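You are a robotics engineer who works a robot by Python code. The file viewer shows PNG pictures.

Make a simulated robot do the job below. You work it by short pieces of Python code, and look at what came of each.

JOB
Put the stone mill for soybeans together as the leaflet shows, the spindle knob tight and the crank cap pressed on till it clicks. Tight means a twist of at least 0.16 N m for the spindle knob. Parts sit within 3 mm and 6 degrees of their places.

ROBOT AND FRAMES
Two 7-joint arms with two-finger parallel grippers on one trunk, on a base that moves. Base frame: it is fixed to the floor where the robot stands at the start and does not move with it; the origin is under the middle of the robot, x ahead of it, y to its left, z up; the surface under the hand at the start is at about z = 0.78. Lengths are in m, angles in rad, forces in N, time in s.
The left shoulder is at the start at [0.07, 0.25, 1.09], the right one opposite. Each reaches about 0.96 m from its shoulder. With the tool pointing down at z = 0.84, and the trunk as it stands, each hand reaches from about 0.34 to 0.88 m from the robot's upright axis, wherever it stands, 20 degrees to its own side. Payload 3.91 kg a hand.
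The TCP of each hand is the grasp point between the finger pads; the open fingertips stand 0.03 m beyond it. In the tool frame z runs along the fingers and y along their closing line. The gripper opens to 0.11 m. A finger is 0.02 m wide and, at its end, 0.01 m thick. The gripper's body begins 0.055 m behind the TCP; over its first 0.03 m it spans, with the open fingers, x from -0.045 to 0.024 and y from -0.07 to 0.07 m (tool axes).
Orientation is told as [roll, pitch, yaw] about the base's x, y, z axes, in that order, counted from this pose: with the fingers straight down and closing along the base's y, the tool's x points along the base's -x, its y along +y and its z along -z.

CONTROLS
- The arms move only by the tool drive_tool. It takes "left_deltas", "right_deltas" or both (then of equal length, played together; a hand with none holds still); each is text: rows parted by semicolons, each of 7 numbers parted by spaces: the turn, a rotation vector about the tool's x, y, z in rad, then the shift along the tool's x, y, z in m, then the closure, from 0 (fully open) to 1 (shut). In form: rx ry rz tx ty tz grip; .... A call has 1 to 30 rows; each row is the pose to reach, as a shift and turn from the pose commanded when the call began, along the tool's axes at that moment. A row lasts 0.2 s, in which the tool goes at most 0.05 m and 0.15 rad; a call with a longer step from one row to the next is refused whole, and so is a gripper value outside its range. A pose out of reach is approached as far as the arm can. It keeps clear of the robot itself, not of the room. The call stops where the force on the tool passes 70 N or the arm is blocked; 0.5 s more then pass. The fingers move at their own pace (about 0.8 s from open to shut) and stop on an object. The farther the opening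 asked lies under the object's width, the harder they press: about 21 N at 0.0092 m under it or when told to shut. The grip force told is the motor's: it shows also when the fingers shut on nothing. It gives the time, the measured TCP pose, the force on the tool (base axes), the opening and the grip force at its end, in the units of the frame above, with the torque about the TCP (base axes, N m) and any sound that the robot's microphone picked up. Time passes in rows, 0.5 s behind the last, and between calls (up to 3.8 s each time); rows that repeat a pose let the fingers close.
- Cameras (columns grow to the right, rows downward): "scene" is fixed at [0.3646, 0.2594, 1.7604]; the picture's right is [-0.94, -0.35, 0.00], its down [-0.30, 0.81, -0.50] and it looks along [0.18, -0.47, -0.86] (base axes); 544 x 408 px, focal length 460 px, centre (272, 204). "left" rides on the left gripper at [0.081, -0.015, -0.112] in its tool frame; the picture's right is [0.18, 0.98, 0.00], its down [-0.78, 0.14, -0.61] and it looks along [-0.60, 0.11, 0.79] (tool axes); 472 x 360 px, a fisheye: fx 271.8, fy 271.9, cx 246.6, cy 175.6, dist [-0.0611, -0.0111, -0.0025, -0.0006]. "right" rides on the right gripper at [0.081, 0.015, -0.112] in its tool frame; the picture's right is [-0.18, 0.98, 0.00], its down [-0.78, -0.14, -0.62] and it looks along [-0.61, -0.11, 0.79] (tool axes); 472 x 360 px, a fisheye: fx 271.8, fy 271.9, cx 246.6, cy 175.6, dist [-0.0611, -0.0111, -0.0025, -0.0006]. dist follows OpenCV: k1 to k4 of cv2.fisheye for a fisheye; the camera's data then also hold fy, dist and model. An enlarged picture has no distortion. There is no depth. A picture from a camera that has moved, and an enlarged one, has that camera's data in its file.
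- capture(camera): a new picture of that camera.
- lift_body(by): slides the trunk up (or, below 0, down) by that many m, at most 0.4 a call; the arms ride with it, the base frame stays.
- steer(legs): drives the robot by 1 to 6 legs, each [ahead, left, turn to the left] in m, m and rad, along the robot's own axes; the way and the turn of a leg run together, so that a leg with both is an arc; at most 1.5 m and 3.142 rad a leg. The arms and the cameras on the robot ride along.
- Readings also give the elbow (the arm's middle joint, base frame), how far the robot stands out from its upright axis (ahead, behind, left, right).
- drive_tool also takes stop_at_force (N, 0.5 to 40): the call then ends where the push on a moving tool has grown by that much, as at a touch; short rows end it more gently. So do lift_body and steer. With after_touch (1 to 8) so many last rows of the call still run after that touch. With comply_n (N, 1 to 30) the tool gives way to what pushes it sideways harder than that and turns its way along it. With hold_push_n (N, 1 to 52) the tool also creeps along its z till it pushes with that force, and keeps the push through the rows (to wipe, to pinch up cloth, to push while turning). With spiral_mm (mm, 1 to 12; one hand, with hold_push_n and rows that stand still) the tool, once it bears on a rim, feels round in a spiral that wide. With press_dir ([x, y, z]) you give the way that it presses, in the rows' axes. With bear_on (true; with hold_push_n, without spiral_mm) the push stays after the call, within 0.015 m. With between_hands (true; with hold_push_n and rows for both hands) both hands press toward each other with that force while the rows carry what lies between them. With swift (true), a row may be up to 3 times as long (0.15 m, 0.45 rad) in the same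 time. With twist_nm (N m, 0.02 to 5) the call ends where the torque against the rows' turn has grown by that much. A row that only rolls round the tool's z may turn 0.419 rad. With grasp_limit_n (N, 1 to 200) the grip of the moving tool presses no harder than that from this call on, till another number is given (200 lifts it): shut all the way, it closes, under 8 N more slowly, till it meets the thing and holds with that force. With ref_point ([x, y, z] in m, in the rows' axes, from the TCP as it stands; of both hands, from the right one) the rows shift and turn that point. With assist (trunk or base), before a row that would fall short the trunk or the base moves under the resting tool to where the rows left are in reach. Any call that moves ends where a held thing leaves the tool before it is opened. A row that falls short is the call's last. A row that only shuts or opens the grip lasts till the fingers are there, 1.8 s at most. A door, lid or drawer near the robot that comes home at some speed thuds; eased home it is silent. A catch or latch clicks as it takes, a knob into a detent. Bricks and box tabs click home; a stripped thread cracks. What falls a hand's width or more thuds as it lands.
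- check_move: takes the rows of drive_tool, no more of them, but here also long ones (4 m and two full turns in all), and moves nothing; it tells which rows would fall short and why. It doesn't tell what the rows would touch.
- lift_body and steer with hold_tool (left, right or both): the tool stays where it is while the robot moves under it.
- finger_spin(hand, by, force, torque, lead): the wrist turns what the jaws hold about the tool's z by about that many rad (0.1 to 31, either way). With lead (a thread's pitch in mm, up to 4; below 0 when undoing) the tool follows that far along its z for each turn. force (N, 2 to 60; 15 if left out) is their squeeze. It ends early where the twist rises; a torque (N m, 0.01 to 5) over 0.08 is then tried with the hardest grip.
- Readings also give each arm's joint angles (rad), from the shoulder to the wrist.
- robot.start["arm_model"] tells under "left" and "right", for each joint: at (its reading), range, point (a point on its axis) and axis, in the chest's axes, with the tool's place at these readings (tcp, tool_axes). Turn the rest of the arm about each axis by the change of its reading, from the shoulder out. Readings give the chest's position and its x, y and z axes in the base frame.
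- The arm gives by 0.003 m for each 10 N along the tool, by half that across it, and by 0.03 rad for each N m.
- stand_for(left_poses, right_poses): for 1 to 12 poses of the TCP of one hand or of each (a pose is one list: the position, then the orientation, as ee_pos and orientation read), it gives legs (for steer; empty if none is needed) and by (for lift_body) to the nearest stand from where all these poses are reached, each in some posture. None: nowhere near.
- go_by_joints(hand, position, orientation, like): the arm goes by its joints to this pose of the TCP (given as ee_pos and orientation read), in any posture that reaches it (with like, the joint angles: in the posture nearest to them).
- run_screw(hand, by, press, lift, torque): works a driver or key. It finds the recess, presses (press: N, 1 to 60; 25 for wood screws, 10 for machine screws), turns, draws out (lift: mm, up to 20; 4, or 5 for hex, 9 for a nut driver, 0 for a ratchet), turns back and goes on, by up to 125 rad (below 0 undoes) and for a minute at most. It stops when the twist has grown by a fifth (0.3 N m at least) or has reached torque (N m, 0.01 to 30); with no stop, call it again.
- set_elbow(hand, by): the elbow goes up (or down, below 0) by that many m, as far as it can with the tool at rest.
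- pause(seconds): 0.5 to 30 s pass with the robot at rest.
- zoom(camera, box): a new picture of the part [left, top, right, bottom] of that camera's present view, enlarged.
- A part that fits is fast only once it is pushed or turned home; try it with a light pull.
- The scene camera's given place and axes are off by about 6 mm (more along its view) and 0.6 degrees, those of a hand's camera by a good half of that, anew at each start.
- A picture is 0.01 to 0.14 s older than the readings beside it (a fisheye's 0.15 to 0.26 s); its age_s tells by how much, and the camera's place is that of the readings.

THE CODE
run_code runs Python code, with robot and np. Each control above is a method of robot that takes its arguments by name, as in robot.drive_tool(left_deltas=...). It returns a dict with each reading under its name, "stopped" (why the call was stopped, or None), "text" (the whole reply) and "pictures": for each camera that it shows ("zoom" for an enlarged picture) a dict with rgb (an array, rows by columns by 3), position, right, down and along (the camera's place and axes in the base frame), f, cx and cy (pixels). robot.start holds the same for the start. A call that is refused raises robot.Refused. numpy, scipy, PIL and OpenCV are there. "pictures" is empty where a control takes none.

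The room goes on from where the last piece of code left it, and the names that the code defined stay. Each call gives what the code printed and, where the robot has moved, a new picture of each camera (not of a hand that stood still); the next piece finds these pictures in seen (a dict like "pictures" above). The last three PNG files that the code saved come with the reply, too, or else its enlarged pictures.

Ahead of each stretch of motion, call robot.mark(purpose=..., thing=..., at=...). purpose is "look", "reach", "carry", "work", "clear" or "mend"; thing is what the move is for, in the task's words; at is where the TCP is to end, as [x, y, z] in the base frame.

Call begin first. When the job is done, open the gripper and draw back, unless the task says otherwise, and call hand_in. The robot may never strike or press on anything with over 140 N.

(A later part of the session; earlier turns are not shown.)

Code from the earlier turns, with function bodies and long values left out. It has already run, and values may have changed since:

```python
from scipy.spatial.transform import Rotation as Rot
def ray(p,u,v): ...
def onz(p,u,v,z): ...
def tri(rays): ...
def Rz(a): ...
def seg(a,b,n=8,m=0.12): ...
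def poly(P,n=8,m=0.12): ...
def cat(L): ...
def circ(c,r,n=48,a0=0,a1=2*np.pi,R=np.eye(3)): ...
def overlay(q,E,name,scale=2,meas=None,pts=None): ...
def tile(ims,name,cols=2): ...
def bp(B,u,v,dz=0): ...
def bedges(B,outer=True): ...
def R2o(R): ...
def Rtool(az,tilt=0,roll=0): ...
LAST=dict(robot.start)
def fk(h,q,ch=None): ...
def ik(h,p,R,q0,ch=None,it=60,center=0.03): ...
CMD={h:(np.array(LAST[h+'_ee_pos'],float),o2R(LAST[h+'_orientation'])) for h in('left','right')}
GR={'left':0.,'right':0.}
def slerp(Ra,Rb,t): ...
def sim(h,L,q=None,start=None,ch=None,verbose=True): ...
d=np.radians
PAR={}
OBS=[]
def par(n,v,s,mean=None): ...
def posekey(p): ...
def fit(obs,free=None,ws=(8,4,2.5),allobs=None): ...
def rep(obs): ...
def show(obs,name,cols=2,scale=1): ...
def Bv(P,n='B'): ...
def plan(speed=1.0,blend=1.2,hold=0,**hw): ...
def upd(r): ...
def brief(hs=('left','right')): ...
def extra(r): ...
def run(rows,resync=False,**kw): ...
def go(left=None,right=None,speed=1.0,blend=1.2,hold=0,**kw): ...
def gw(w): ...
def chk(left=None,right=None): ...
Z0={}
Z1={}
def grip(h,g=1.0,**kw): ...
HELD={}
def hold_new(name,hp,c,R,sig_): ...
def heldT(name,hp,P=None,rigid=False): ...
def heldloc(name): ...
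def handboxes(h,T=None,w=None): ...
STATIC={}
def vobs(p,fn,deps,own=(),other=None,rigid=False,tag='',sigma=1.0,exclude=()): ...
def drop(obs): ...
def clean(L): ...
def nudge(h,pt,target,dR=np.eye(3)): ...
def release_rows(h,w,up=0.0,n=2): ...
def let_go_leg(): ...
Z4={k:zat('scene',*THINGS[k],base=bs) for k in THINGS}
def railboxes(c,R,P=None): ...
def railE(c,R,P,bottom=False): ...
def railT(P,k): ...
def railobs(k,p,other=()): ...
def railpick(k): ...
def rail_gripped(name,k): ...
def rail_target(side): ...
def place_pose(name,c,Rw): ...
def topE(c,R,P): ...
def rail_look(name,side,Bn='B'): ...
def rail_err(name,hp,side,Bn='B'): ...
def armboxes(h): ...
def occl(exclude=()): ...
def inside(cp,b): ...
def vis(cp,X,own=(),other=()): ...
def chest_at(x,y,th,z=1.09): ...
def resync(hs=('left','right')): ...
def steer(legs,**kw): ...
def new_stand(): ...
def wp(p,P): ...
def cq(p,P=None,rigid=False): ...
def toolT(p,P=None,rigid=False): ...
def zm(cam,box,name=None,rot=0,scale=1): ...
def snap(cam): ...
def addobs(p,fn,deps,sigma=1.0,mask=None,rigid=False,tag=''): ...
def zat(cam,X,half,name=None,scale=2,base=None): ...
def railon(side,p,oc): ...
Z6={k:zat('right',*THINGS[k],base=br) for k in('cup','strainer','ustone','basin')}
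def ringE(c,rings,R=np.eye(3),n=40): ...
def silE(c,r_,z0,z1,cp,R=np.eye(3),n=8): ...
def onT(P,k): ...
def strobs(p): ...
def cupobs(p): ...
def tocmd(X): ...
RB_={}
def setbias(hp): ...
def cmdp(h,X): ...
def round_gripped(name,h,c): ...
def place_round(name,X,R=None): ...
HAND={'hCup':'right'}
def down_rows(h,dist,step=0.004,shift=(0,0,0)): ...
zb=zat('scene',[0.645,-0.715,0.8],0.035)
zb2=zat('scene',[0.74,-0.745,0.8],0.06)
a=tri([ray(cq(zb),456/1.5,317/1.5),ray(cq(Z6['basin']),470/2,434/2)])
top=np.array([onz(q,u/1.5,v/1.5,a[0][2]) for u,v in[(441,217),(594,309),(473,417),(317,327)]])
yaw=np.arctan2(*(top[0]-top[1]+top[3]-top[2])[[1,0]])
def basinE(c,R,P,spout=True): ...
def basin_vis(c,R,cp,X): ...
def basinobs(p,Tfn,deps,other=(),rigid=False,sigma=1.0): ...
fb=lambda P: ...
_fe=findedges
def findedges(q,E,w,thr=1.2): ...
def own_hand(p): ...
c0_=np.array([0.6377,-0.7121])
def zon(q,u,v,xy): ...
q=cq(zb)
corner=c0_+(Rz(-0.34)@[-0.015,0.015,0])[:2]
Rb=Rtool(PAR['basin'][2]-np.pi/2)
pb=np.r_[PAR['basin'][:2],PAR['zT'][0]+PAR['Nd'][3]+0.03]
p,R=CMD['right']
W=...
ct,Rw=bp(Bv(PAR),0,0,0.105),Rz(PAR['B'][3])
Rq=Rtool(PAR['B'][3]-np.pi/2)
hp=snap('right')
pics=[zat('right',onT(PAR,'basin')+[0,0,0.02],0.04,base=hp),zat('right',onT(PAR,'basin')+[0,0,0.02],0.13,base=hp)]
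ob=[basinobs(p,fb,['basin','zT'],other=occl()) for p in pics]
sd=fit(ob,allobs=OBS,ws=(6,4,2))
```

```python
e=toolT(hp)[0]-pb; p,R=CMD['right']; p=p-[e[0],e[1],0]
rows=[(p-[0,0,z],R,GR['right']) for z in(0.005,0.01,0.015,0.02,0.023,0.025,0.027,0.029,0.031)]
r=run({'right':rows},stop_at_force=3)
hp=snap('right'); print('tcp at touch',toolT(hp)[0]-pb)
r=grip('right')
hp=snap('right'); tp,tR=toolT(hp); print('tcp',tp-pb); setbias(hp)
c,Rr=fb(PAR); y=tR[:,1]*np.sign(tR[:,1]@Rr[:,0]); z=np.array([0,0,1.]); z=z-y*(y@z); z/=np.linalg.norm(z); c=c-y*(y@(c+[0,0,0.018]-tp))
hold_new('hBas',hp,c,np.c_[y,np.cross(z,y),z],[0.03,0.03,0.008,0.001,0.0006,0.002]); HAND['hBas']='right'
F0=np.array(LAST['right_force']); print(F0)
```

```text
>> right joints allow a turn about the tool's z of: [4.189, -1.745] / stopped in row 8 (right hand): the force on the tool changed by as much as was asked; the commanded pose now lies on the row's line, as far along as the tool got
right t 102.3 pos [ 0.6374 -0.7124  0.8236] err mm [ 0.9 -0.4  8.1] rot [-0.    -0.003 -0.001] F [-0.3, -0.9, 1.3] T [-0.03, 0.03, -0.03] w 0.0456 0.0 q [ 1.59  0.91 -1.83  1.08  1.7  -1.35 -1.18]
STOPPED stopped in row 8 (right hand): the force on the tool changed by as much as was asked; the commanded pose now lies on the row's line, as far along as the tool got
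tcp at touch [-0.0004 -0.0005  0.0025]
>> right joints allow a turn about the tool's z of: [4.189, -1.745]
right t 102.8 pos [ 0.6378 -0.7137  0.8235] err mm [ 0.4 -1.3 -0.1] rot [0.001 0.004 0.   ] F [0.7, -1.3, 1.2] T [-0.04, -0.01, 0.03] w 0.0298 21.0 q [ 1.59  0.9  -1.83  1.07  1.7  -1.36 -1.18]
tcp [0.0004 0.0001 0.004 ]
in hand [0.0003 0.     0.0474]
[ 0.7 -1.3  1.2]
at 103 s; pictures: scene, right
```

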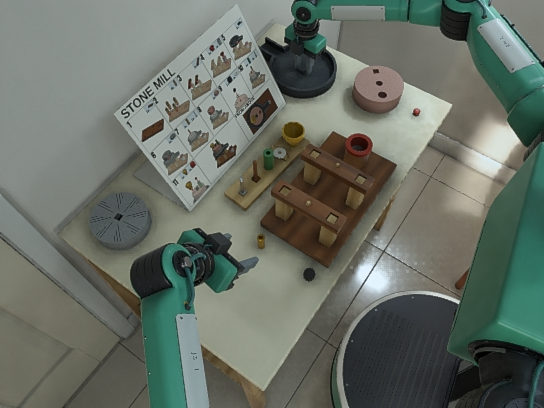

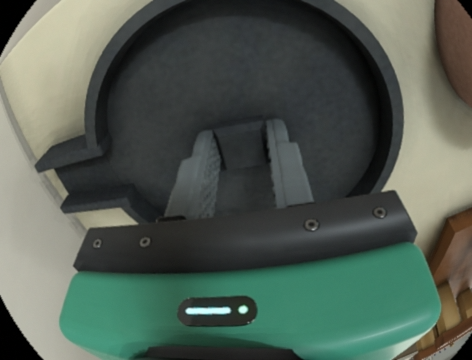

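```python
fh=lambda P:heldT('hBas',hp,P,True)
pics=[zat('right',onT(PAR,'basin')+[0,0,0.02],0.035,base=hp),zat('right',onT(PAR,'basin')+[0,0,0.02],0.13,base=hp)]
ob=[basinobs(p,fb,['basin','zT'],other=occl()) for p in pics]; fit(ob,free=[posekey(hp)],ws=(5,2)); rep(ob); print(PAR[posekey(hp)],toolT(hp)[0]-pb); drop(ob)
tp,tR=toolT(hp); c,Rr=fb(PAR); hold_new('hBas',hp,c,Rr,[0.03,0.03,0.008,0.001,0.0006,0.002])
zs=zat('scene',onT(PAR,'basin')+[0,0,0.02],0.035)
robot.mark(purpose='carry',thing='basin',at=list(map(float,ct+[0,0,0.045])))
p,R=CMD['right']
r=run({'right':[(p+[0,0,z],R,1.0) for z in(0.002,0.005,0.009,0.014,0.018,0.02)]})
hp=snap('right')
def basin_look(hp,cams=('scene',),ws=(8,4,2),name='hBas'):
    c,R=heldT(name,hp); ob=[]
    for p in[zat('right',c+[0,0,0.02],0.13,base=hp)]+[zat(cm,c+[0,0,0.02]+R[:,0]*0.025,0.14) for cm in cams]:
        rigid=p['cam']=='right'
        ob.append(basinobs(p,(lambda rg:lambda P:heldT(name,hp,P,rg))(rigid),[name]+([] if rigid else [posekey(hp)]),other=occl(),rigid=rigid))
    ob=clean(ob); return ob
ob=basin_look(hp); fit(ob,free=['hBas',posekey(hp)],ws=(10,5,2.5)); rep(ob); c,R=heldT('hBas',hp); print(PAR['hBas'],c-onT(PAR,'basin'),R[:,2]); drop(ob)
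tile([pics[0],zs]+[overlay(cq(o.p,rigid=o.rigid),o.fn(PAR),None,1) for o in ob],'a.png')
```

```text
basin right 26 med|r| 0.20 | basin right 180 med|r| 0.35 | 
[ 0.0003 -0.0006  0.0009 -0.0001 -0.0016  0.0006] [ 0.0001 -0.0007  0.0026]
in hand [-0.0007  0.0003  0.0459]
>> right joints allow a turn about the tool's z of: [4.189, -1.745]
right t 105.1 pos [ 0.6366 -0.7127  0.8423] err mm [-0.8 -0.3 -1.3] rot [-0.001  0.004  0.   ] F [-0.2, 0.5, -15.2] T [0.04, 0.2, -0.01] w 0.0298 21.1 q [ 1.61  0.92 -1.81  1.1   1.69 -1.4  -1.17]
basin right 191 med|r| 0.17 | basin scene 191 med|r| 0.10 | 
[-0.0053  0.0026  0.0009 -0.0001  0.0001 -0.0003] [0.0007 0.0005 0.0205] [0.0054 0.001  1.    ]
at 105 s; pictures: scene, right, a.png
```

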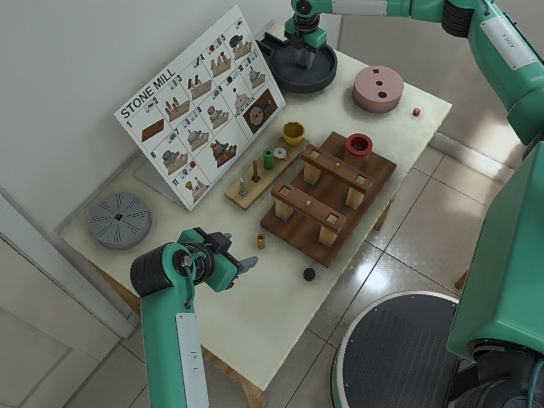

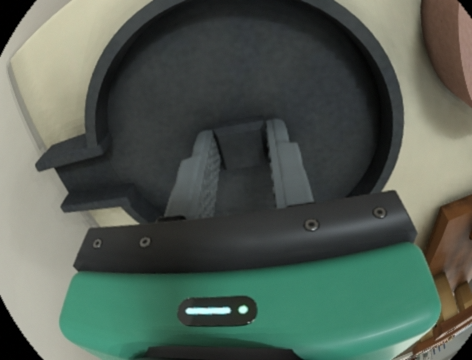

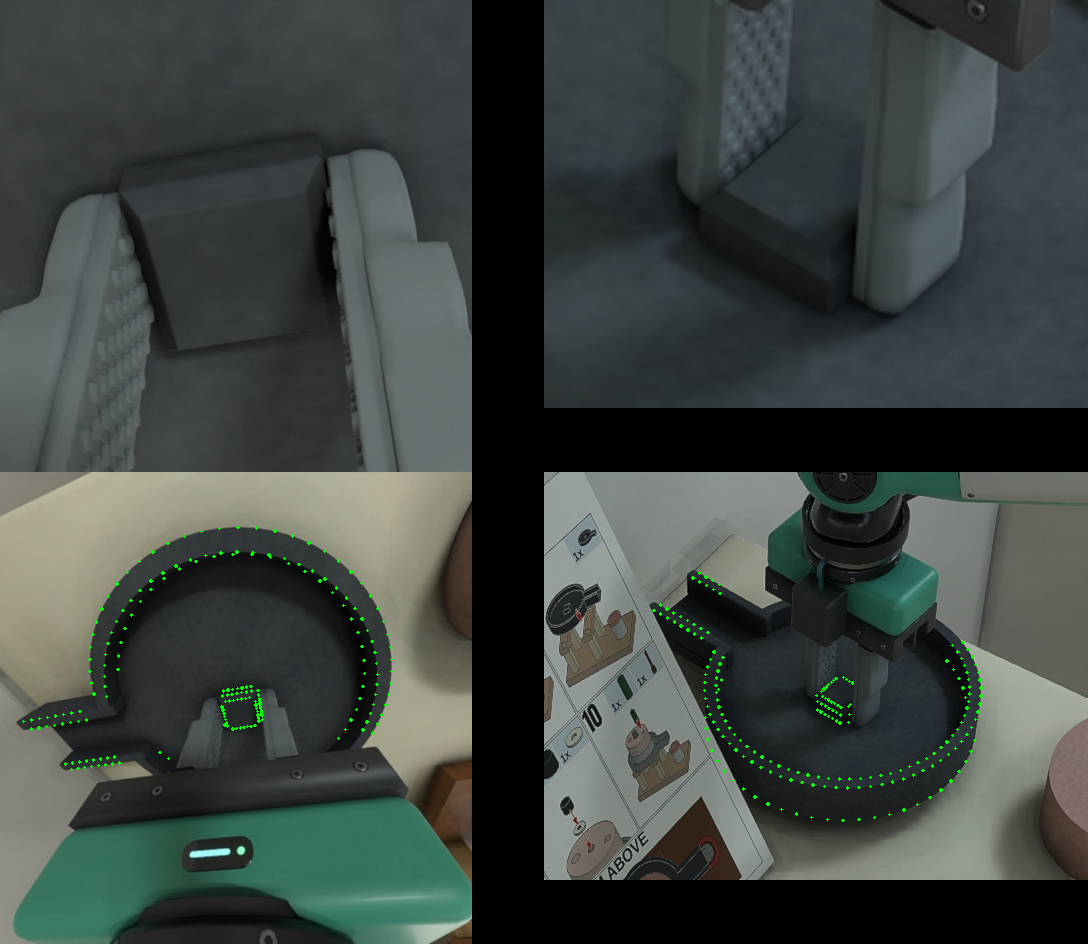

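```python
setbias(hp); bl=snap('left'); bs=snap('scene')
pg={s_:bp(Bv(PAR),s_*0.06,0,0.105) for s_ in(-1,1)}
ims=[]
for s_ in(-1,1):
    for b in(bl,bs):
        z=zat(b['cam'],pg[s_]+[0,0,0.004],0.016,base=b)
        ims.append(overlay(cq(z),ringE(pg[s_],[(0.005,0),(0.005,0.007),(0.003,0.009)],n=20),None,1))
tile(ims,'a.png')
```

```text
at 105 s; pictures: a.png
```

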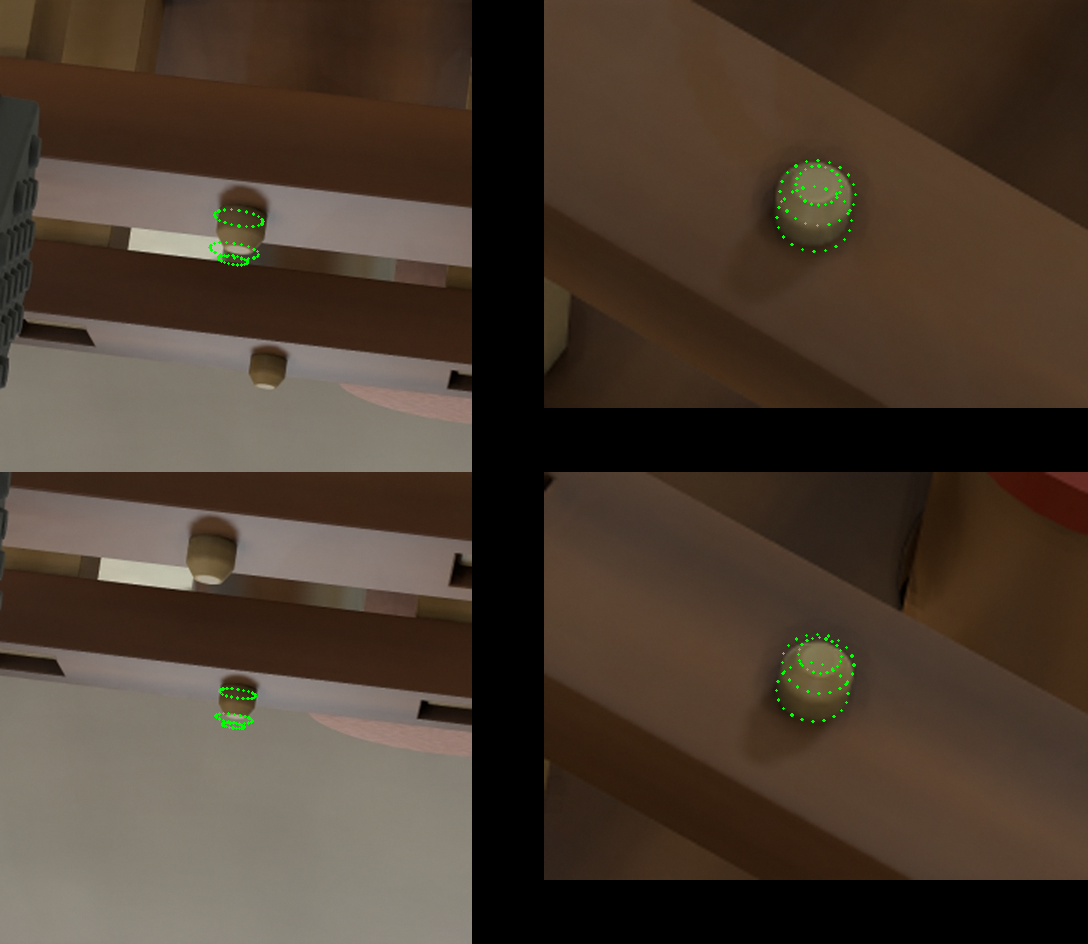

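```python
ct,Rw=bp(Bv(PAR),0,0,0.1045),Rz(PAR['B'][3])
pq,Rq=place_pose('hBas',ct+[0,0,0.014],Rw); Rq=RB_['right'].T@Rq; pq=cmdp('right',pq)
p,R=CMD['right']
W=[(p+[-0.015,-0.002,0.06],R),([0.56,-0.68,0.995],slerp(R,Rq,0.25)),([0.48,-0.52,1.0],slerp(R,Rq,0.7)),(pq+[0,0,0.025],Rq),(pq,Rq)]
chk(right=W)
rows=plan(right=W,speed=0.65,blend=2.0)['right']; print(len(rows)); cl,Rl=heldloc('hBas')
def tf(X): return Rz(PAR['B'][3]+np.pi/2).T@(np.array(X)-[*PAR['B'][:2],0])
for p_,R_,g in rows[::2]: print(tf(p_+R_@cl).round(3),'spout',tf(p_+R_@(cl+Rl[:,0]*0.165)).round(3))
print(tf([0.6436,-0.5821,0.78]))
```

```text
right 5 rows: every row is in reach
24
[ 0.286 -0.373  0.808] spout [ 0.451 -0.387  0.807]
[ 0.269 -0.375  0.86 ] spout [ 0.432 -0.396  0.86 ]
[ 0.238 -0.368  0.906] spout [ 0.397 -0.414  0.906]
[ 0.205 -0.354  0.942] spout [ 0.353 -0.427  0.941]
[ 0.173 -0.322  0.951] spout [ 0.305 -0.421  0.951]
[ 0.142 -0.285  0.952] spout [ 0.254 -0.406  0.952]
[ 0.11  -0.249  0.953] spout [ 0.198 -0.388  0.953]
[ 0.082 -0.204  0.954] spout [ 0.148 -0.356  0.954]
[ 0.06  -0.15   0.952] spout [ 0.108 -0.308  0.952]
[ 0.037 -0.095  0.951] spout [ 0.068 -0.257  0.951]
[ 0.015 -0.04   0.95 ] spout [ 0.028 -0.205  0.95 ]
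[ 0.001 -0.005  0.929] spout [ 0.003 -0.17   0.929]
[ 0.2627 -0.2453  0.78  ]
at 105 s; pictures: scene
```

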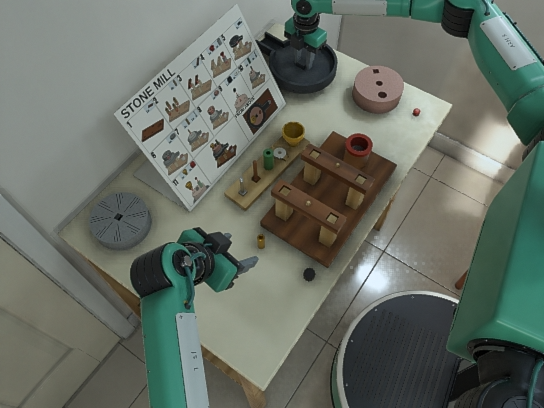

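```python
r=run({'right':rows})
hp=snap('right'); bl=snap('left'); bs=snap('scene')
def millobs(p,oc,Bn='B'):
    f=lambda P:bedges(Bv(P,Bn)); L=[vobs(p,f,[Bn,'Bd'],other=oc,tag='B')]
    return clean(L)
c,R=heldT('hBas',hp); bocc=[(c,0.098,c[2],c[2]+0.032),(c+R@[0.13,0,0.016],R,[0.04,0.026,0.016])]
ob=basin_look(hp,cams=('scene','left')); oc=occl()+bocc
ob+=millobs(zat('scene',bp(Bv(PAR),0.05,0),0.2,base=bs),oc)+millobs(zat('left',bp(Bv(PAR),-0.05,0),0.14,base=bl),oc)+millobs(ob[0].p,oc)
sd=fit(ob,allobs=OBS,ws=(8,4,2)); rep(ob); c,R=heldT('hBas',hp)
ct,Rw=bp(Bv(PAR),0,0,0.1045),Rz(PAR['B'][3]); dR=Rw@R.T
print(PAR['hBas'],PAR[posekey(hp)],'\nerr mm',(c-ct)*1000,Rot.from_matrix(dR).as_rotvec()); show(ob,'a.png',3)
```

```text
>> right joints allow a turn about the tool's z of: [1.745, -4.538]
right t 111.0 pos [ 0.4471 -0.2807  0.968 ] err mm [-0.7 -0.3 -1.5] rot [-0.003  0.001  0.007] F [0.4, -0.1, -15.4] T [0.23, -0.03, 0.03] w 0.0298 21.1 q [ 1.92  0.62 -1.77  2.09  1.81 -1.45  1.58]
basin right 189 med|r| 0.22 | basin scene 167 med|r| 0.18 | basin left 146 med|r| 0.25 | B scene 33 med|r| 0.37 | B left 26 med|r| 0.31 | B right 10 med|r| 0.88 | 
[-0.0185  0.0034 -0.0005  0.0001  0.0002  0.0001] [-0.0001  0.0011  0.0002  0.0004 -0.0006 -0.0012] 
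err mm [-2.1453 -0.0301 12.3231] [-0.0083  0.0079 -0.0052]
at 111 s; pictures: scene, right, a.png
```

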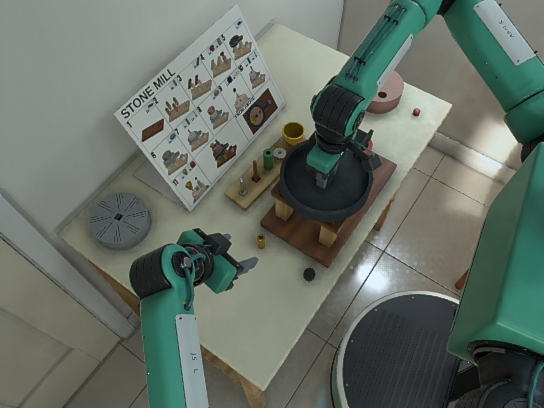

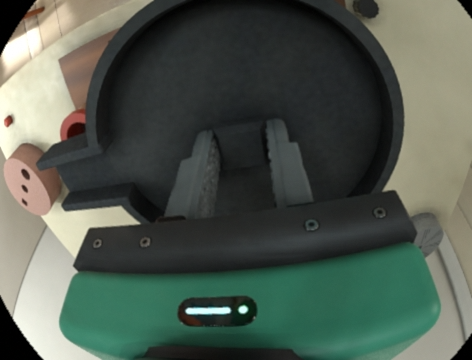

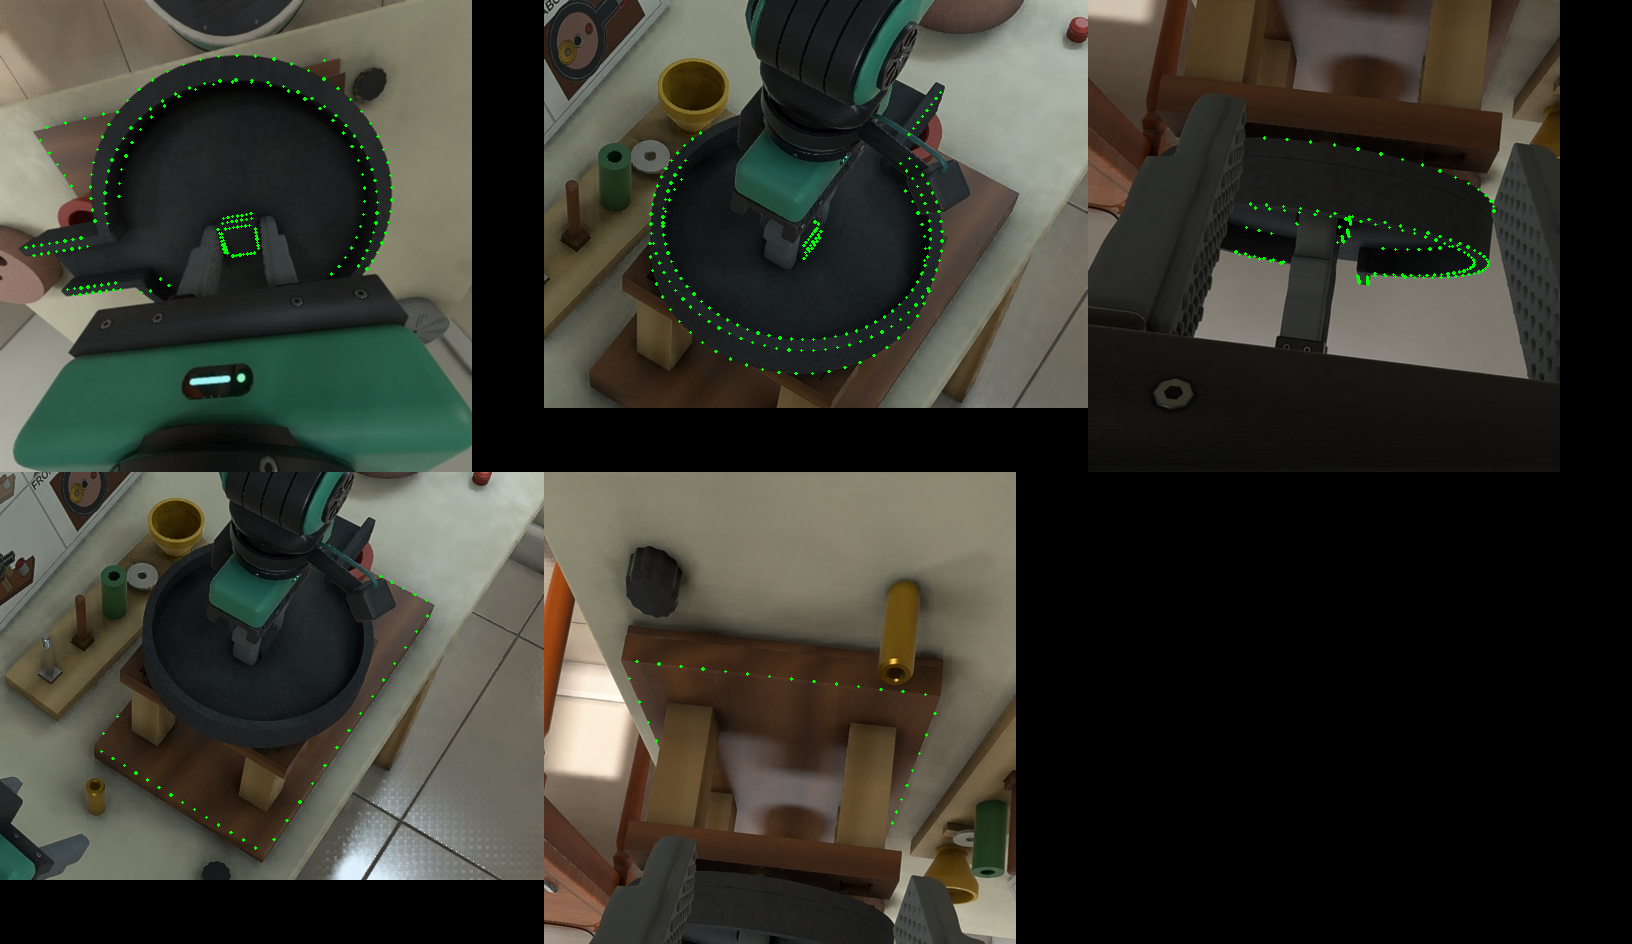

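```python
p,R=nudge('right',c,ct+[0,0,0.010],dR)
rows=[(p,R,1.0),(p,R,1.0)]+[(p-[0,0,z],R,1.0) for z in np.arange(0.003,0.0185,0.003)]
r=run({'right':rows},stop_at_force=18)
HELD['hBas2']=heldloc('hBas'); par('hBas2',np.zeros(6),[0.03,0.03,0.01,0.001,0.0006,0.002])
hp=snap('right'); ob=basin_look(hp,cams=('scene','left'),name='hBas2')
sd=fit(ob,free=['hBas2',posekey(hp)],ws=(6,4,2)); rep(ob); c,R=heldT('hBas2',hp); dR=Rw@R.T
print(PAR['hBas2'],'\nerr mm',(c-ct)*1000,Rot.from_matrix(dR).as_rotvec()); zat('left',ct+Rw@[-0.07,0,0],0.06,'a.png',scale=1);
```

```text
>> right joints allow a turn about the tool's z of: [1.396, -4.538] / stopped in row 8 (right hand): the force on the tool changed by as much as was asked; the commanded pose now lies on the row's line, as far along as the tool got
right t 113.2 pos [ 0.4494 -0.2807  0.9561] err mm [-0.9 -0.7  7. ] rot [-0.001 -0.003  0.001] F [0.9, 1.1, -13.3] T [0.2, 0.08, 0.03] w 0.0298 20.8 q [ 1.9   0.61 -1.78  2.08  1.79 -1.44  1.59]
STOPPED stopped in row 8 (right hand): the force on the tool changed by as much as was asked; the commanded pose now lies on the row's line, as far along as the tool got
basin right 188 med|r| 0.20 | basin scene 161 med|r| 0.21 | basin left 133 med|r| 0.94 | 
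[ 0.0054  0.0011  0.0063 -0.0001 -0.     -0.0001] 
err mm [ 0.923 -0.483  1.574] [ 0.0005 -0.0004  0.0084]
at 113 s; pictures: scene, right, a.png
```

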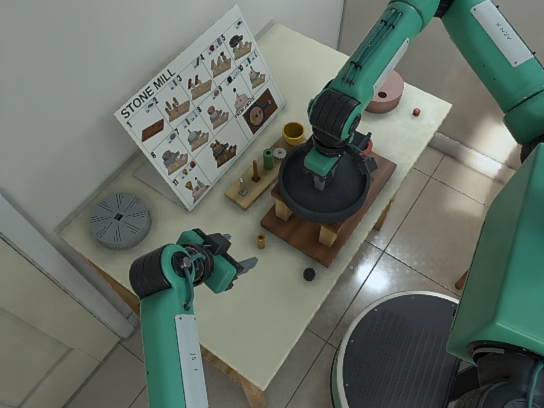

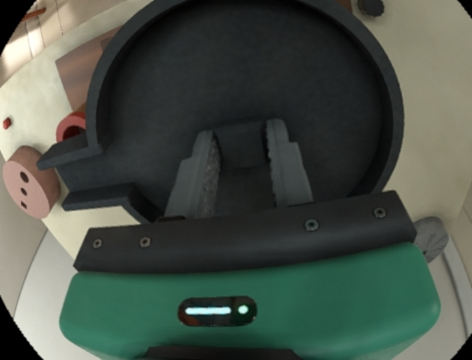

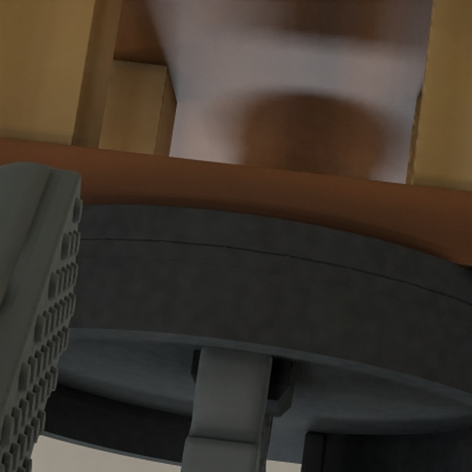

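```python
drop(ob)
q=cq(Z4['lstone']); qr=cq(Z0['lstone','right'])
cc=tri([ray(q,266,176),ray(qr,220,247)]); print(cc)
sq=np.array([onz(q,u,v,cc[0][2]) for u,v in[(264,152),(294,168),(268,201),(237,184)]]); print(sq,np.linalg.norm(sq-np.roll(sq,1,0),axis=1))
yaw=np.arctan2(*(sq[0]-sq[1]+sq[3]-sq[2])[[1,0]]); print(yaw)
par('lst',[*cc[0][:2],yaw],0.05); par('Td',[0.065,cc[0][2]-PAR['zT'][0],0.0167],[0.003,0.005,0.002])
def lstE(c,R,P):
    D=P['Td']; return cat([circ(c+R[:,2]*D[1],D[0],60,R=R),circ(c,D[0],60,R=R),poly([c+R@[sx*D[2]/2,sy*D[2]/2,D[1]] for sx,sy in[(1,1),(-1,1),(-1,-1),(1,-1)]],6,0.15)])
fl=lambda P:(onT(P,'lst'),Rz(P['lst'][2]))
def lstobs(p,Tfn,deps,other=(),rigid=False):
    c,R=Tfn(PAR); return vobs(p,lambda P:lstE(*Tfn(P),P),deps+['Td'],own=[(c,PAR['Td'][0],c[2],c[2]+PAR['Td'][1])],other=other,rigid=rigid,tag='lst')
ob=[lstobs(p,fl,['lst','zT'],own_hand(p)) for p in(Z4['lstone'],Z0['lstone','right'],Z1['lstone','left'])]
sd=fit(ob,free=['lst','Td'],ws=(8,5,3,2)); rep(ob); print(PAR['lst'],PAR['Td'],tf(onT(PAR,'lst'))); show(ob,'a.png',3)
zl=zat('scene',[0.85,-0.3,0.9],0.3,'b.png',scale=2)
```

```text
(array([ 0.8792, -0.0863,  0.8209]), [0.4, 0.4])
[[ 0.886  -0.096   0.8209]
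 [ 0.8707 -0.0938  0.8209]
 [ 0.8729 -0.0766  0.8209]
 [ 0.8888 -0.079   0.8209]] [0.0172 0.0155 0.0173 0.0161]
-0.14758422338271068
Traceback (most recent call last):
  File "code57", line 14, in <module>
    sd=fit(ob,free=['lst','Td'],ws=(8,5,3,2)); rep(ob); print(PAR['lst'],PAR['Td'],tf(onT(PAR,'lst'))); show(ob,'a.png',3)
  File "code11", line 56, in fit
    for o in obs: measure(o,w)
                  ~~~~~~~^^^^^
  File "code11", line 22, in measure
    if o.pt: return
       ^^^^
AttributeError: 'NoneType' object has no attribute 'pt'
at 113 s; pictures: none, as the robot has not moved
```

```python
print([o is None for o in ob]); drop(ob)
ob=clean([lstobs(p,fl,['lst','zT'],[]) for p in(Z4['lstone'],Z0['lstone','right'],Z1['lstone','left'])])
sd=fit(ob,free=['lst','Td'],ws=(8,5,3,2)); rep(ob); print(PAR['lst'],PAR['Td'],tf(onT(PAR,'lst'))); show(ob,'a.png',3)
zl=zat('scene',[0.85,-0.3,0.9],0.3,'b.png',scale=2); zl2=zat('left',[0.8,-0.35,0.92],0.2,'c.png',scale=2)
```

```text
[False, True, False]
lst scene 111 med|r| 0.22 | lst right 90 med|r| 0.19 | lst left 92 med|r| 0.23 | 
[ 0.8812 -0.085  -0.1239] [0.0679 0.04   0.0167] [0.37   0.2952 0.7792]
at 113 s; pictures: a.png, b.png, c.png
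```

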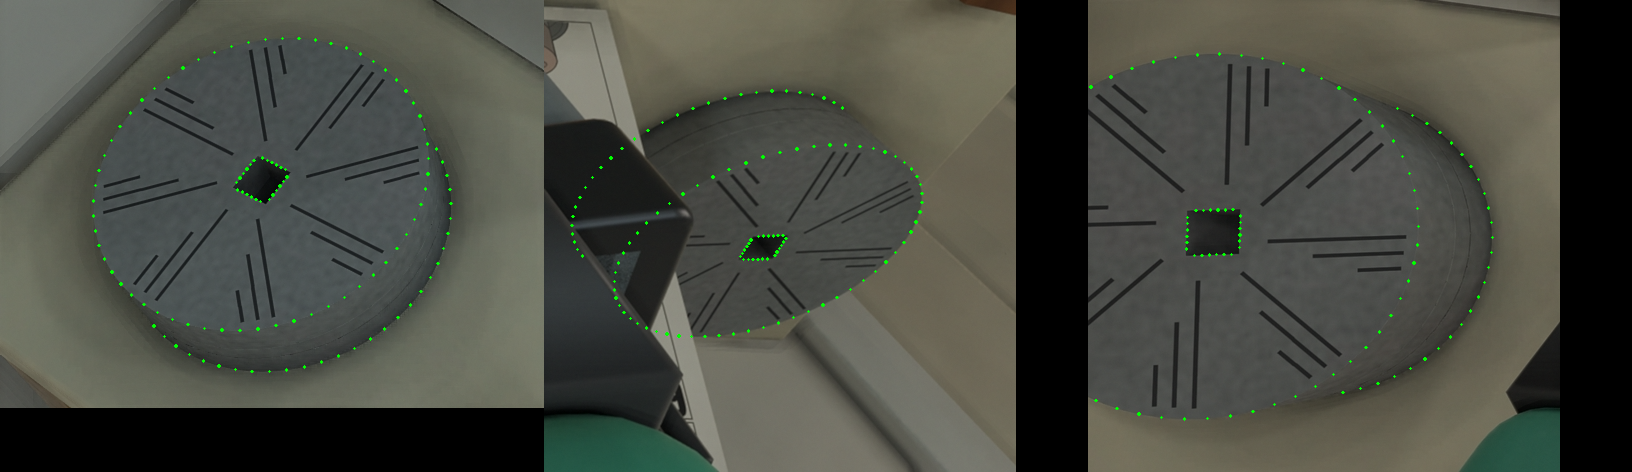

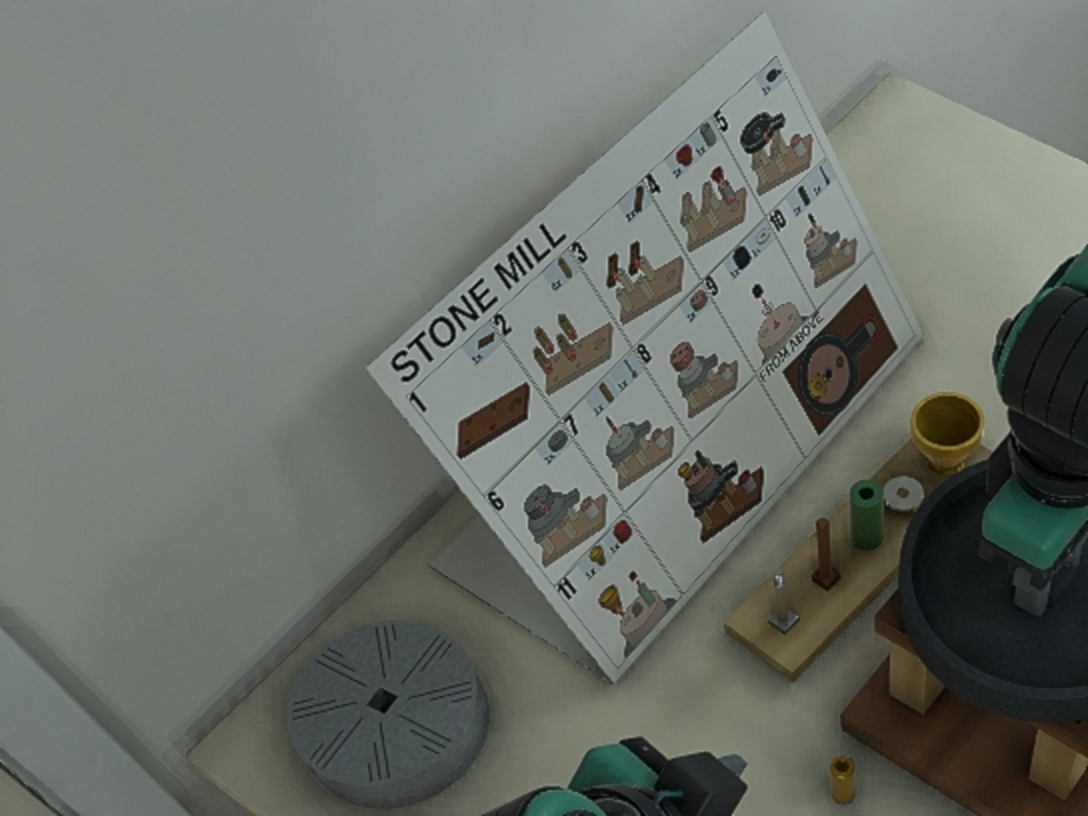

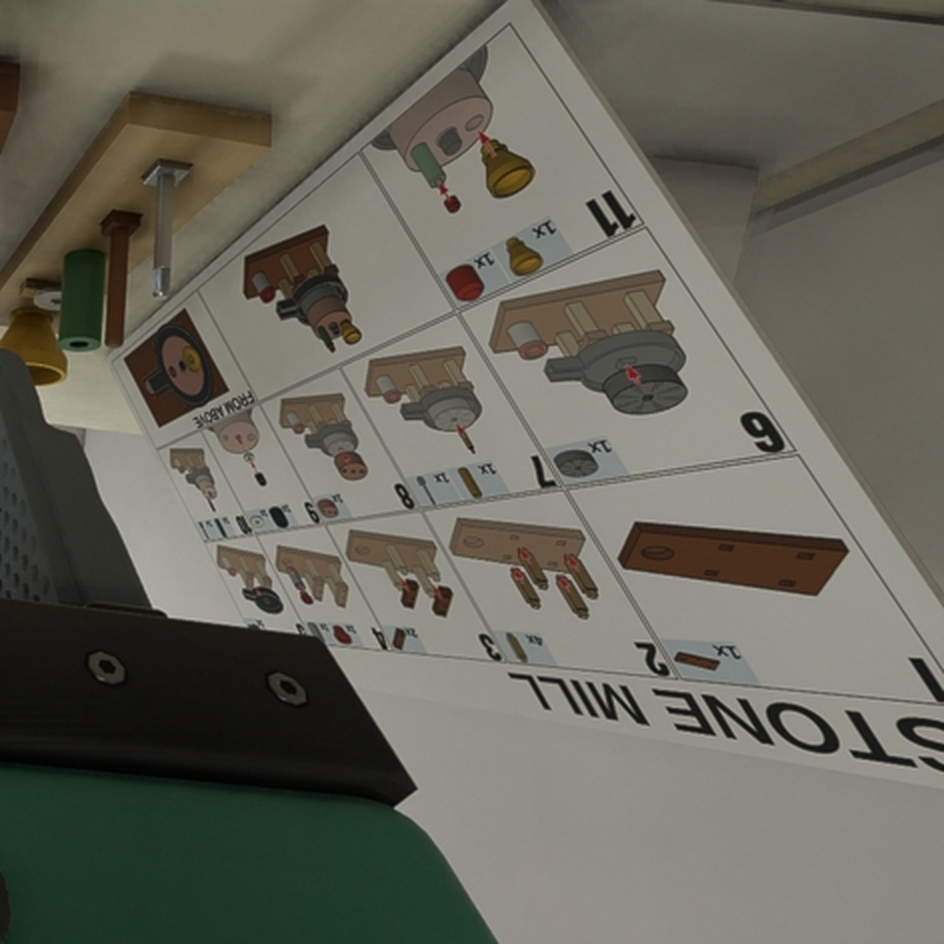

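```python
TY=PAR['B'][3]+np.pi/2
def ft(f,l,z): return np.array([*PAR['B'][:2],0])+Rz(TY)@np.array([f,l,z])
q=cq(zl); bl_=tf(onz(q,614/2,683/2,0.78)); print('leaflet corner',bl_, tf(onz(q,921/2,341/2,0.78)), 'wall',tf(onz(q,165/2,748/2,0.78)),tf(onz(q,188/2,757/2,0.78)))
o,d_=ray(q,368/2,369/2); o_,dd=tf(o),Rz(TY).T@d_; tl=o_+dd*(bl_[1]-o_[1])/dd[1]; print('top left',tl,'lean',np.degrees(np.arctan2(tl[0]-bl_[0],tl[2]-bl_[2])))
def two_poses(c,az,Rs,hlow,gap=0.0,tilt=d(45),over=0.006):
    """c = middle of the stone's underside; hlow = height of the lowest finger point above it"""
    h=np.array([np.cos(az),np.sin(az),0]); l=np.array([-np.sin(az),np.cos(az),0]); out={}
    for hn,s_ in(('left',1),('right',-1)):
        R=Rtool(az,tilt,-s_*np.pi/2); tip=c+h*over+l*s_*(Rs+0.010+gap)+[0,0,hlow+0.0075*np.sin(tilt)]
        out[hn]=(tip-R[:,2]*0.0315,R)
    return out
cs=onT(PAR,'lst'); azp=TY-0.1; azq=azp+(TY-PAR['lst'][2]); cm=ft(0,0,PAR['B'][2]+0.1045+0.014)
P1=two_poses(cs,azp,0.068,0.0205); P2=two_poses(cm,azq,0.068,0.0205)
def stand_chest(f,l,hd,z): X=ft(f,l,0); return chest_at(X[0],X[1],TY+hd,z)
def try_(st,poses,q0=None,start=None):
    ch=stand_chest(*st); out={}
    for hn in('left','right'):
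        q=np.array(LAST[hn+'_joint angles']) if q0 is None else q0[hn]; p0,R0_=fk(hn,q,ch)[:2]
        q=sim(hn,[poses[hn]],q,(p0,R0_),ch,verbose=False); q,e=ik(hn,*poses[hn],q,ch); out[hn]=q
        print('  ',hn,np.round(q,2),'err %.3f'%e,'elbow',tf(fk(hn,q,ch)[2][3]).round(2),'wrist',tf(fk(hn,q,ch)[2][5]).round(2))
    return out
for s1,s2 in[((-0.48,0.03,0.26,1.12),(-0.48,0.03,-0.1,1.2)),((-0.47,0.14,0.15,1.17),(-0.52,0.08,-0.2,1.17)),((-0.47,0.14,0.15,1.17),(-0.47,0.14,-0.25,1.17))]:
    print(s1); qq=try_(s1,P1); print(s2); try_(s2,P2,qq)
print(robot.stand_for(left_poses=[list(map(float,np.r_[P1['left'][0],R2o(P1['left'][1])]))],right_poses=[list(map(float,np.r_[P1['right'][0],R2o(P1['right'][1])]))])['text'])
print(robot.stand_for(left_poses=[list(map(float,np.r_[P['left'][0],R2o(P['left'][1])])) for P in(P1,P2)],right_poses=[list(map(float,np.r_[P['right'][0],R2o(P['right'][1])])) for P in(P1,P2)])['text'])
```

```text
leaflet corner [0.2606 0.175  0.78  ] [ 0.261 -0.24   0.78 ] wall [0.4986 0.4083 0.78  ] [0.4789 0.4035 0.78  ]
top left [0.4116 0.175  1.0385] lean 30.2874374979304
(-0.48, 0.03, 0.26, 1.12)
   left [ 1.35  0.24 -1.59  0.76 -1.88  0.61  1.86] err 0.000 elbow [-0.13  0.46  1.04] wrist [0.23 0.39 0.96]
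   right [ 1.31  0.02 -1.52  0.82  0.57 -1.19 -0.18] err 0.000 elbow [ 0.02 -0.08  1.02] wrist [0.21 0.23 0.96]
(-0.48, 0.03, -0.1, 1.2)
   left [ 0.82  0.59 -1.15  2.4  -2.83  1.77  2.78] err 0.000 elbow [-0.11  0.45  0.97] wrist [-0.13  0.11  1.11]
   right [ 1.73  0.32 -2.03  2.34  0.76 -1.65  0.68] err 0.000 elbow [-0.07 -0.37  1.25] wrist [-0.16 -0.04  1.11]
(-0.47, 0.14, 0.15, 1.17)
   left [ 1.25  0.31 -1.54  0.98 -2.29  0.67  2.3 ] err 0.000 elbow [-0.09  0.56  1.05] wrist [0.23 0.39 0.96]
   right [ 1.21  0.13 -1.5   1.    0.48 -1.14 -0.19] err 0.000 elbow [ 0.01 -0.07  1.03] wrist [0.21 0.23 0.96]
(-0.52, 0.08, -0.2, 1.17)
   left [ 0.94  0.56 -1.12  2.32 -2.75  1.82  2.83] err 0.000 elbow [-0.08  0.45  0.97] wrist [-0.13  0.11  1.11]
   right [ 1.65  0.45 -1.85  2.25  0.72 -1.58  0.35] err 0.000 elbow [-0.17 -0.4   1.2 ] wrist [-0.16 -0.04  1.11]
(-0.47, 0.14, 0.15, 1.17)
   left [ 1.25  0.31 -1.54  0.98 -2.29  0.67  2.3 ] err 0.000 elbow [-0.09  0.56  1.05] wrist [0.23 0.39 0.96]
   right [ 1.21  0.13 -1.5   1.    0.48 -1.14 -0.19] err 0.000 elbow [ 0.01 -0.07  1.03] wrist [0.21 0.23 0.96]
(-0.47, 0.14, -0.25, 1.17)
   left [ 0.97  0.41 -1.24  2.34 -2.8   2.    2.98] err 0.000 elbow [-0.    0.43  0.97] wrist [-0.13  0.11  1.11]
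   right [ 1.59  0.6  -1.82  2.41  0.65 -1.6   0.28] err 0.000 elbow [-0.19 -0.41  1.17] wrist [-0.16 -0.04  1.11]
legs: [[0.075, 0.075, 0.0]]
by: -0.1
legs: [[0.075, 0.0, 0.0]]
by: -0.2
at 113 s; pictures: scene
```

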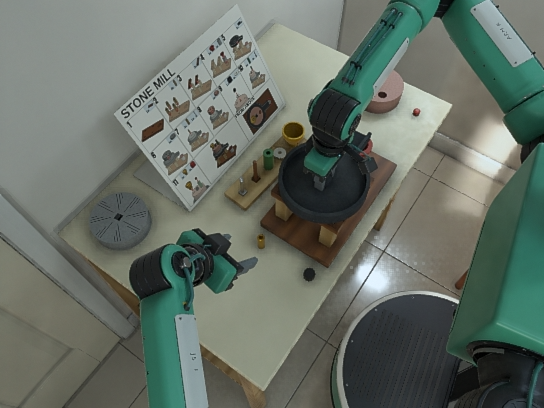

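```python
for s1,s2 in[((-0.44,0.18,0.12,1.22),(-0.63,0.05,-0.1,1.22)),((-0.43,0.2,0.1,1.27),(-0.63,0.0,0.0,1.27)),((-0.43,0.2,0.1,1.25),(-0.66,0.1,-0.15,1.25))]:
    print(s1); qq=try_(s1,P1); print(s2); try_(s2,P2,qq)
tile([snap('left'),snap('right')],'a.png')
```

```text
(-0.44, 0.18, 0.12, 1.22)
   left [ 1.1   0.32 -1.43  1.07 -2.53  0.73  2.42] err 0.000 elbow [-0.07  0.59  1.05] wrist [0.23 0.39 0.96]
   right [ 1.11  0.19 -1.5   1.1   0.38 -1.13 -0.14] err 0.000 elbow [ 0.02 -0.07  1.05] wrist [0.21 0.23 0.96]
(-0.63, 0.05, -0.1, 1.22)
   left [ 0.96  0.55 -1.15  1.97 -2.72  1.45  2.65] err 0.000 elbow [-0.23  0.46  1.03] wrist [-0.13  0.11  1.11]
   right [ 1.38  0.47 -1.66  1.95  0.56 -1.54  0.11] err 0.000 elbow [-0.24 -0.4   1.15] wrist [-0.16 -0.04  1.11]
(-0.43, 0.2, 0.1, 1.27)
   left [ 1.01  0.29 -1.39  1.02 -2.65  0.7   2.47] err 0.000 elbow [-0.07  0.59  1.07] wrist [0.23 0.39 0.96]
   right [ 1.03  0.18 -1.49  1.05  0.3  -1.06 -0.13] err 0.000 elbow [ 0.01 -0.06  1.07] wrist [0.21 0.23 0.96]
(-0.63, 0.0, 0.0, 1.27)
   left [ 0.88  0.54 -1.17  1.9  -2.77  1.29  2.56] err 0.000 elbow [-0.28  0.44  1.05] wrist [-0.13  0.11  1.11]
   right [ 1.27  0.46 -1.67  1.92  0.46 -1.59  0.19] err 0.000 elbow [-0.21 -0.41  1.16] wrist [-0.16 -0.04  1.11]
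(-0.43, 0.2, 0.1, 1.25)
   left [ 1.03  0.31 -1.39  1.07 -2.63  0.73  2.47] err 0.000 elbow [-0.06  0.6   1.06] wrist [0.23 0.39 0.96]
   right [ 1.06  0.2  -1.49  1.1   0.33 -1.09 -0.13] err 0.000 elbow [ 0.01 -0.06  1.06] wrist [0.21 0.23 0.96]
(-0.66, 0.1, -0.15, 1.25)
   left [ 0.97  0.49 -1.21  1.83 -2.77  1.39  2.69] err 0.000 elbow [-0.23  0.46  1.05] wrist [-0.13  0.11  1.11]
   right [ 1.15  0.49 -1.45  1.84  0.42 -1.46 -0.14] err 0.000 elbow [-0.33 -0.38  1.11] wrist [-0.16 -0.04  1.11]
at 113 s; pictures: a.png
```

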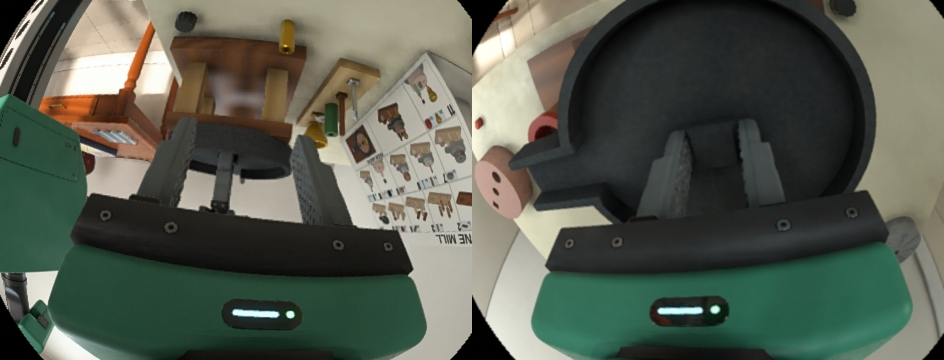

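```python
p,R=CMD['right']
robot.mark(purpose='clear',thing='basin',at=list(map(float,p+[0,0,0.15])))
r=run({'right':[(p-[0,0,0.003],R,1.0),(p-[0,0,0.003],R,1.0),(p-[0,0,0.001],R,gw(0.045)),(p+[0,0,0.002],R,gw(0.045))]})
def lift(by,**kw):
    r=robot.lift_body(by=by,**kw); upd(r); extra(r); resync(); print('chest',r['chest position'],r['trunk travel left (down, up)'],r['stopped']); brief(); return r
r=lift(0.16)
par('bas2',np.zeros(6),[0.02,0.02,0.03,0.003,0.003,0.003])
def fb2(P): 
    v=P['bas2']; return bp(Bv(P),0,0,0.1045)+v[3:],Rot.from_rotvec(v[:3]).as_matrix()@Rz(P['B'][3])
c,R=fb2(PAR); br=snap('right'); bl=snap('left'); bs=snap('scene')
bocc=[(c,0.098,c[2],c[2]+0.032),(c+R@[0.13,0,0.016],R,[0.04,0.026,0.016])]
pics=[zat(b['cam'],c+[0,0,0.02]+R[:,0]*0.025,0.14,base=b) for b in(br,bl,bs)]
ob=clean([basinobs(p,fb2,['bas2','B','Bd'],other=occl()) for p in pics]); oc=occl()+bocc
for b in(br,bl,bs): ob+=millobs(zat(b['cam'],bp(Bv(PAR),0.05,0),0.2,base=b),oc)
sd=fit(ob,allobs=OBS,ws=(6,4,2)); rep(ob); print(PAR['bas2'],sd['bas2']); show(ob[:3],'a.png',3)
```

```text
>> right joints allow a turn about the tool's z of: [1.396, -4.538]
right t 114.4 pos [ 0.4489 -0.2807  0.9589] err mm [-0.5  0.   0.8] rot [0. 0. 0.] F [0.4, 0.2, 0.3] T [0.01, -0.03, -0.03] w 0.045 0.1 q [ 1.9   0.61 -1.78  2.08  1.8  -1.44  1.59]
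chest [-0.0017, -0.1291, 1.2503] [-0.688, 0.252] None
left t 116.9 pos [ 0.5514 -0.0285  1.1595] err mm [0. 0. 0.] rot [0. 0. 0.] F [0.5, 0.0, 0.4] T [0.0, 0.0, -0.01] w 0.0597 0.0 q [ 1.59  0.91 -1.46  1.8  -0.92  1.27  2.13]
right t 116.9 pos [ 0.4495 -0.2812  1.1197] err mm [0. 0. 0.] rot [0. 0. 0.] F [-0.2, -0.1, -0.3] T [-0.01, 0.0, 0.01] w 0.045 0.1 q [ 1.91  0.61 -1.78  2.08  1.8  -1.44  1.58]
basin right 261 med|r| 0.18 | basin left 259 med|r| 0.11 | basin scene 267 med|r| 0.12 | B right 20 med|r| 0.06 | B left 22 med|r| 0.75 | B scene 36 med|r| 0.31 | 
[ 0.0012  0.0012 -0.0039  0.0004 -0.0005  0.0009] [0.0012 0.0013 0.0009 0.0001 0.0002 0.0003]
at 117 s; pictures: scene, right, left, a.png
```

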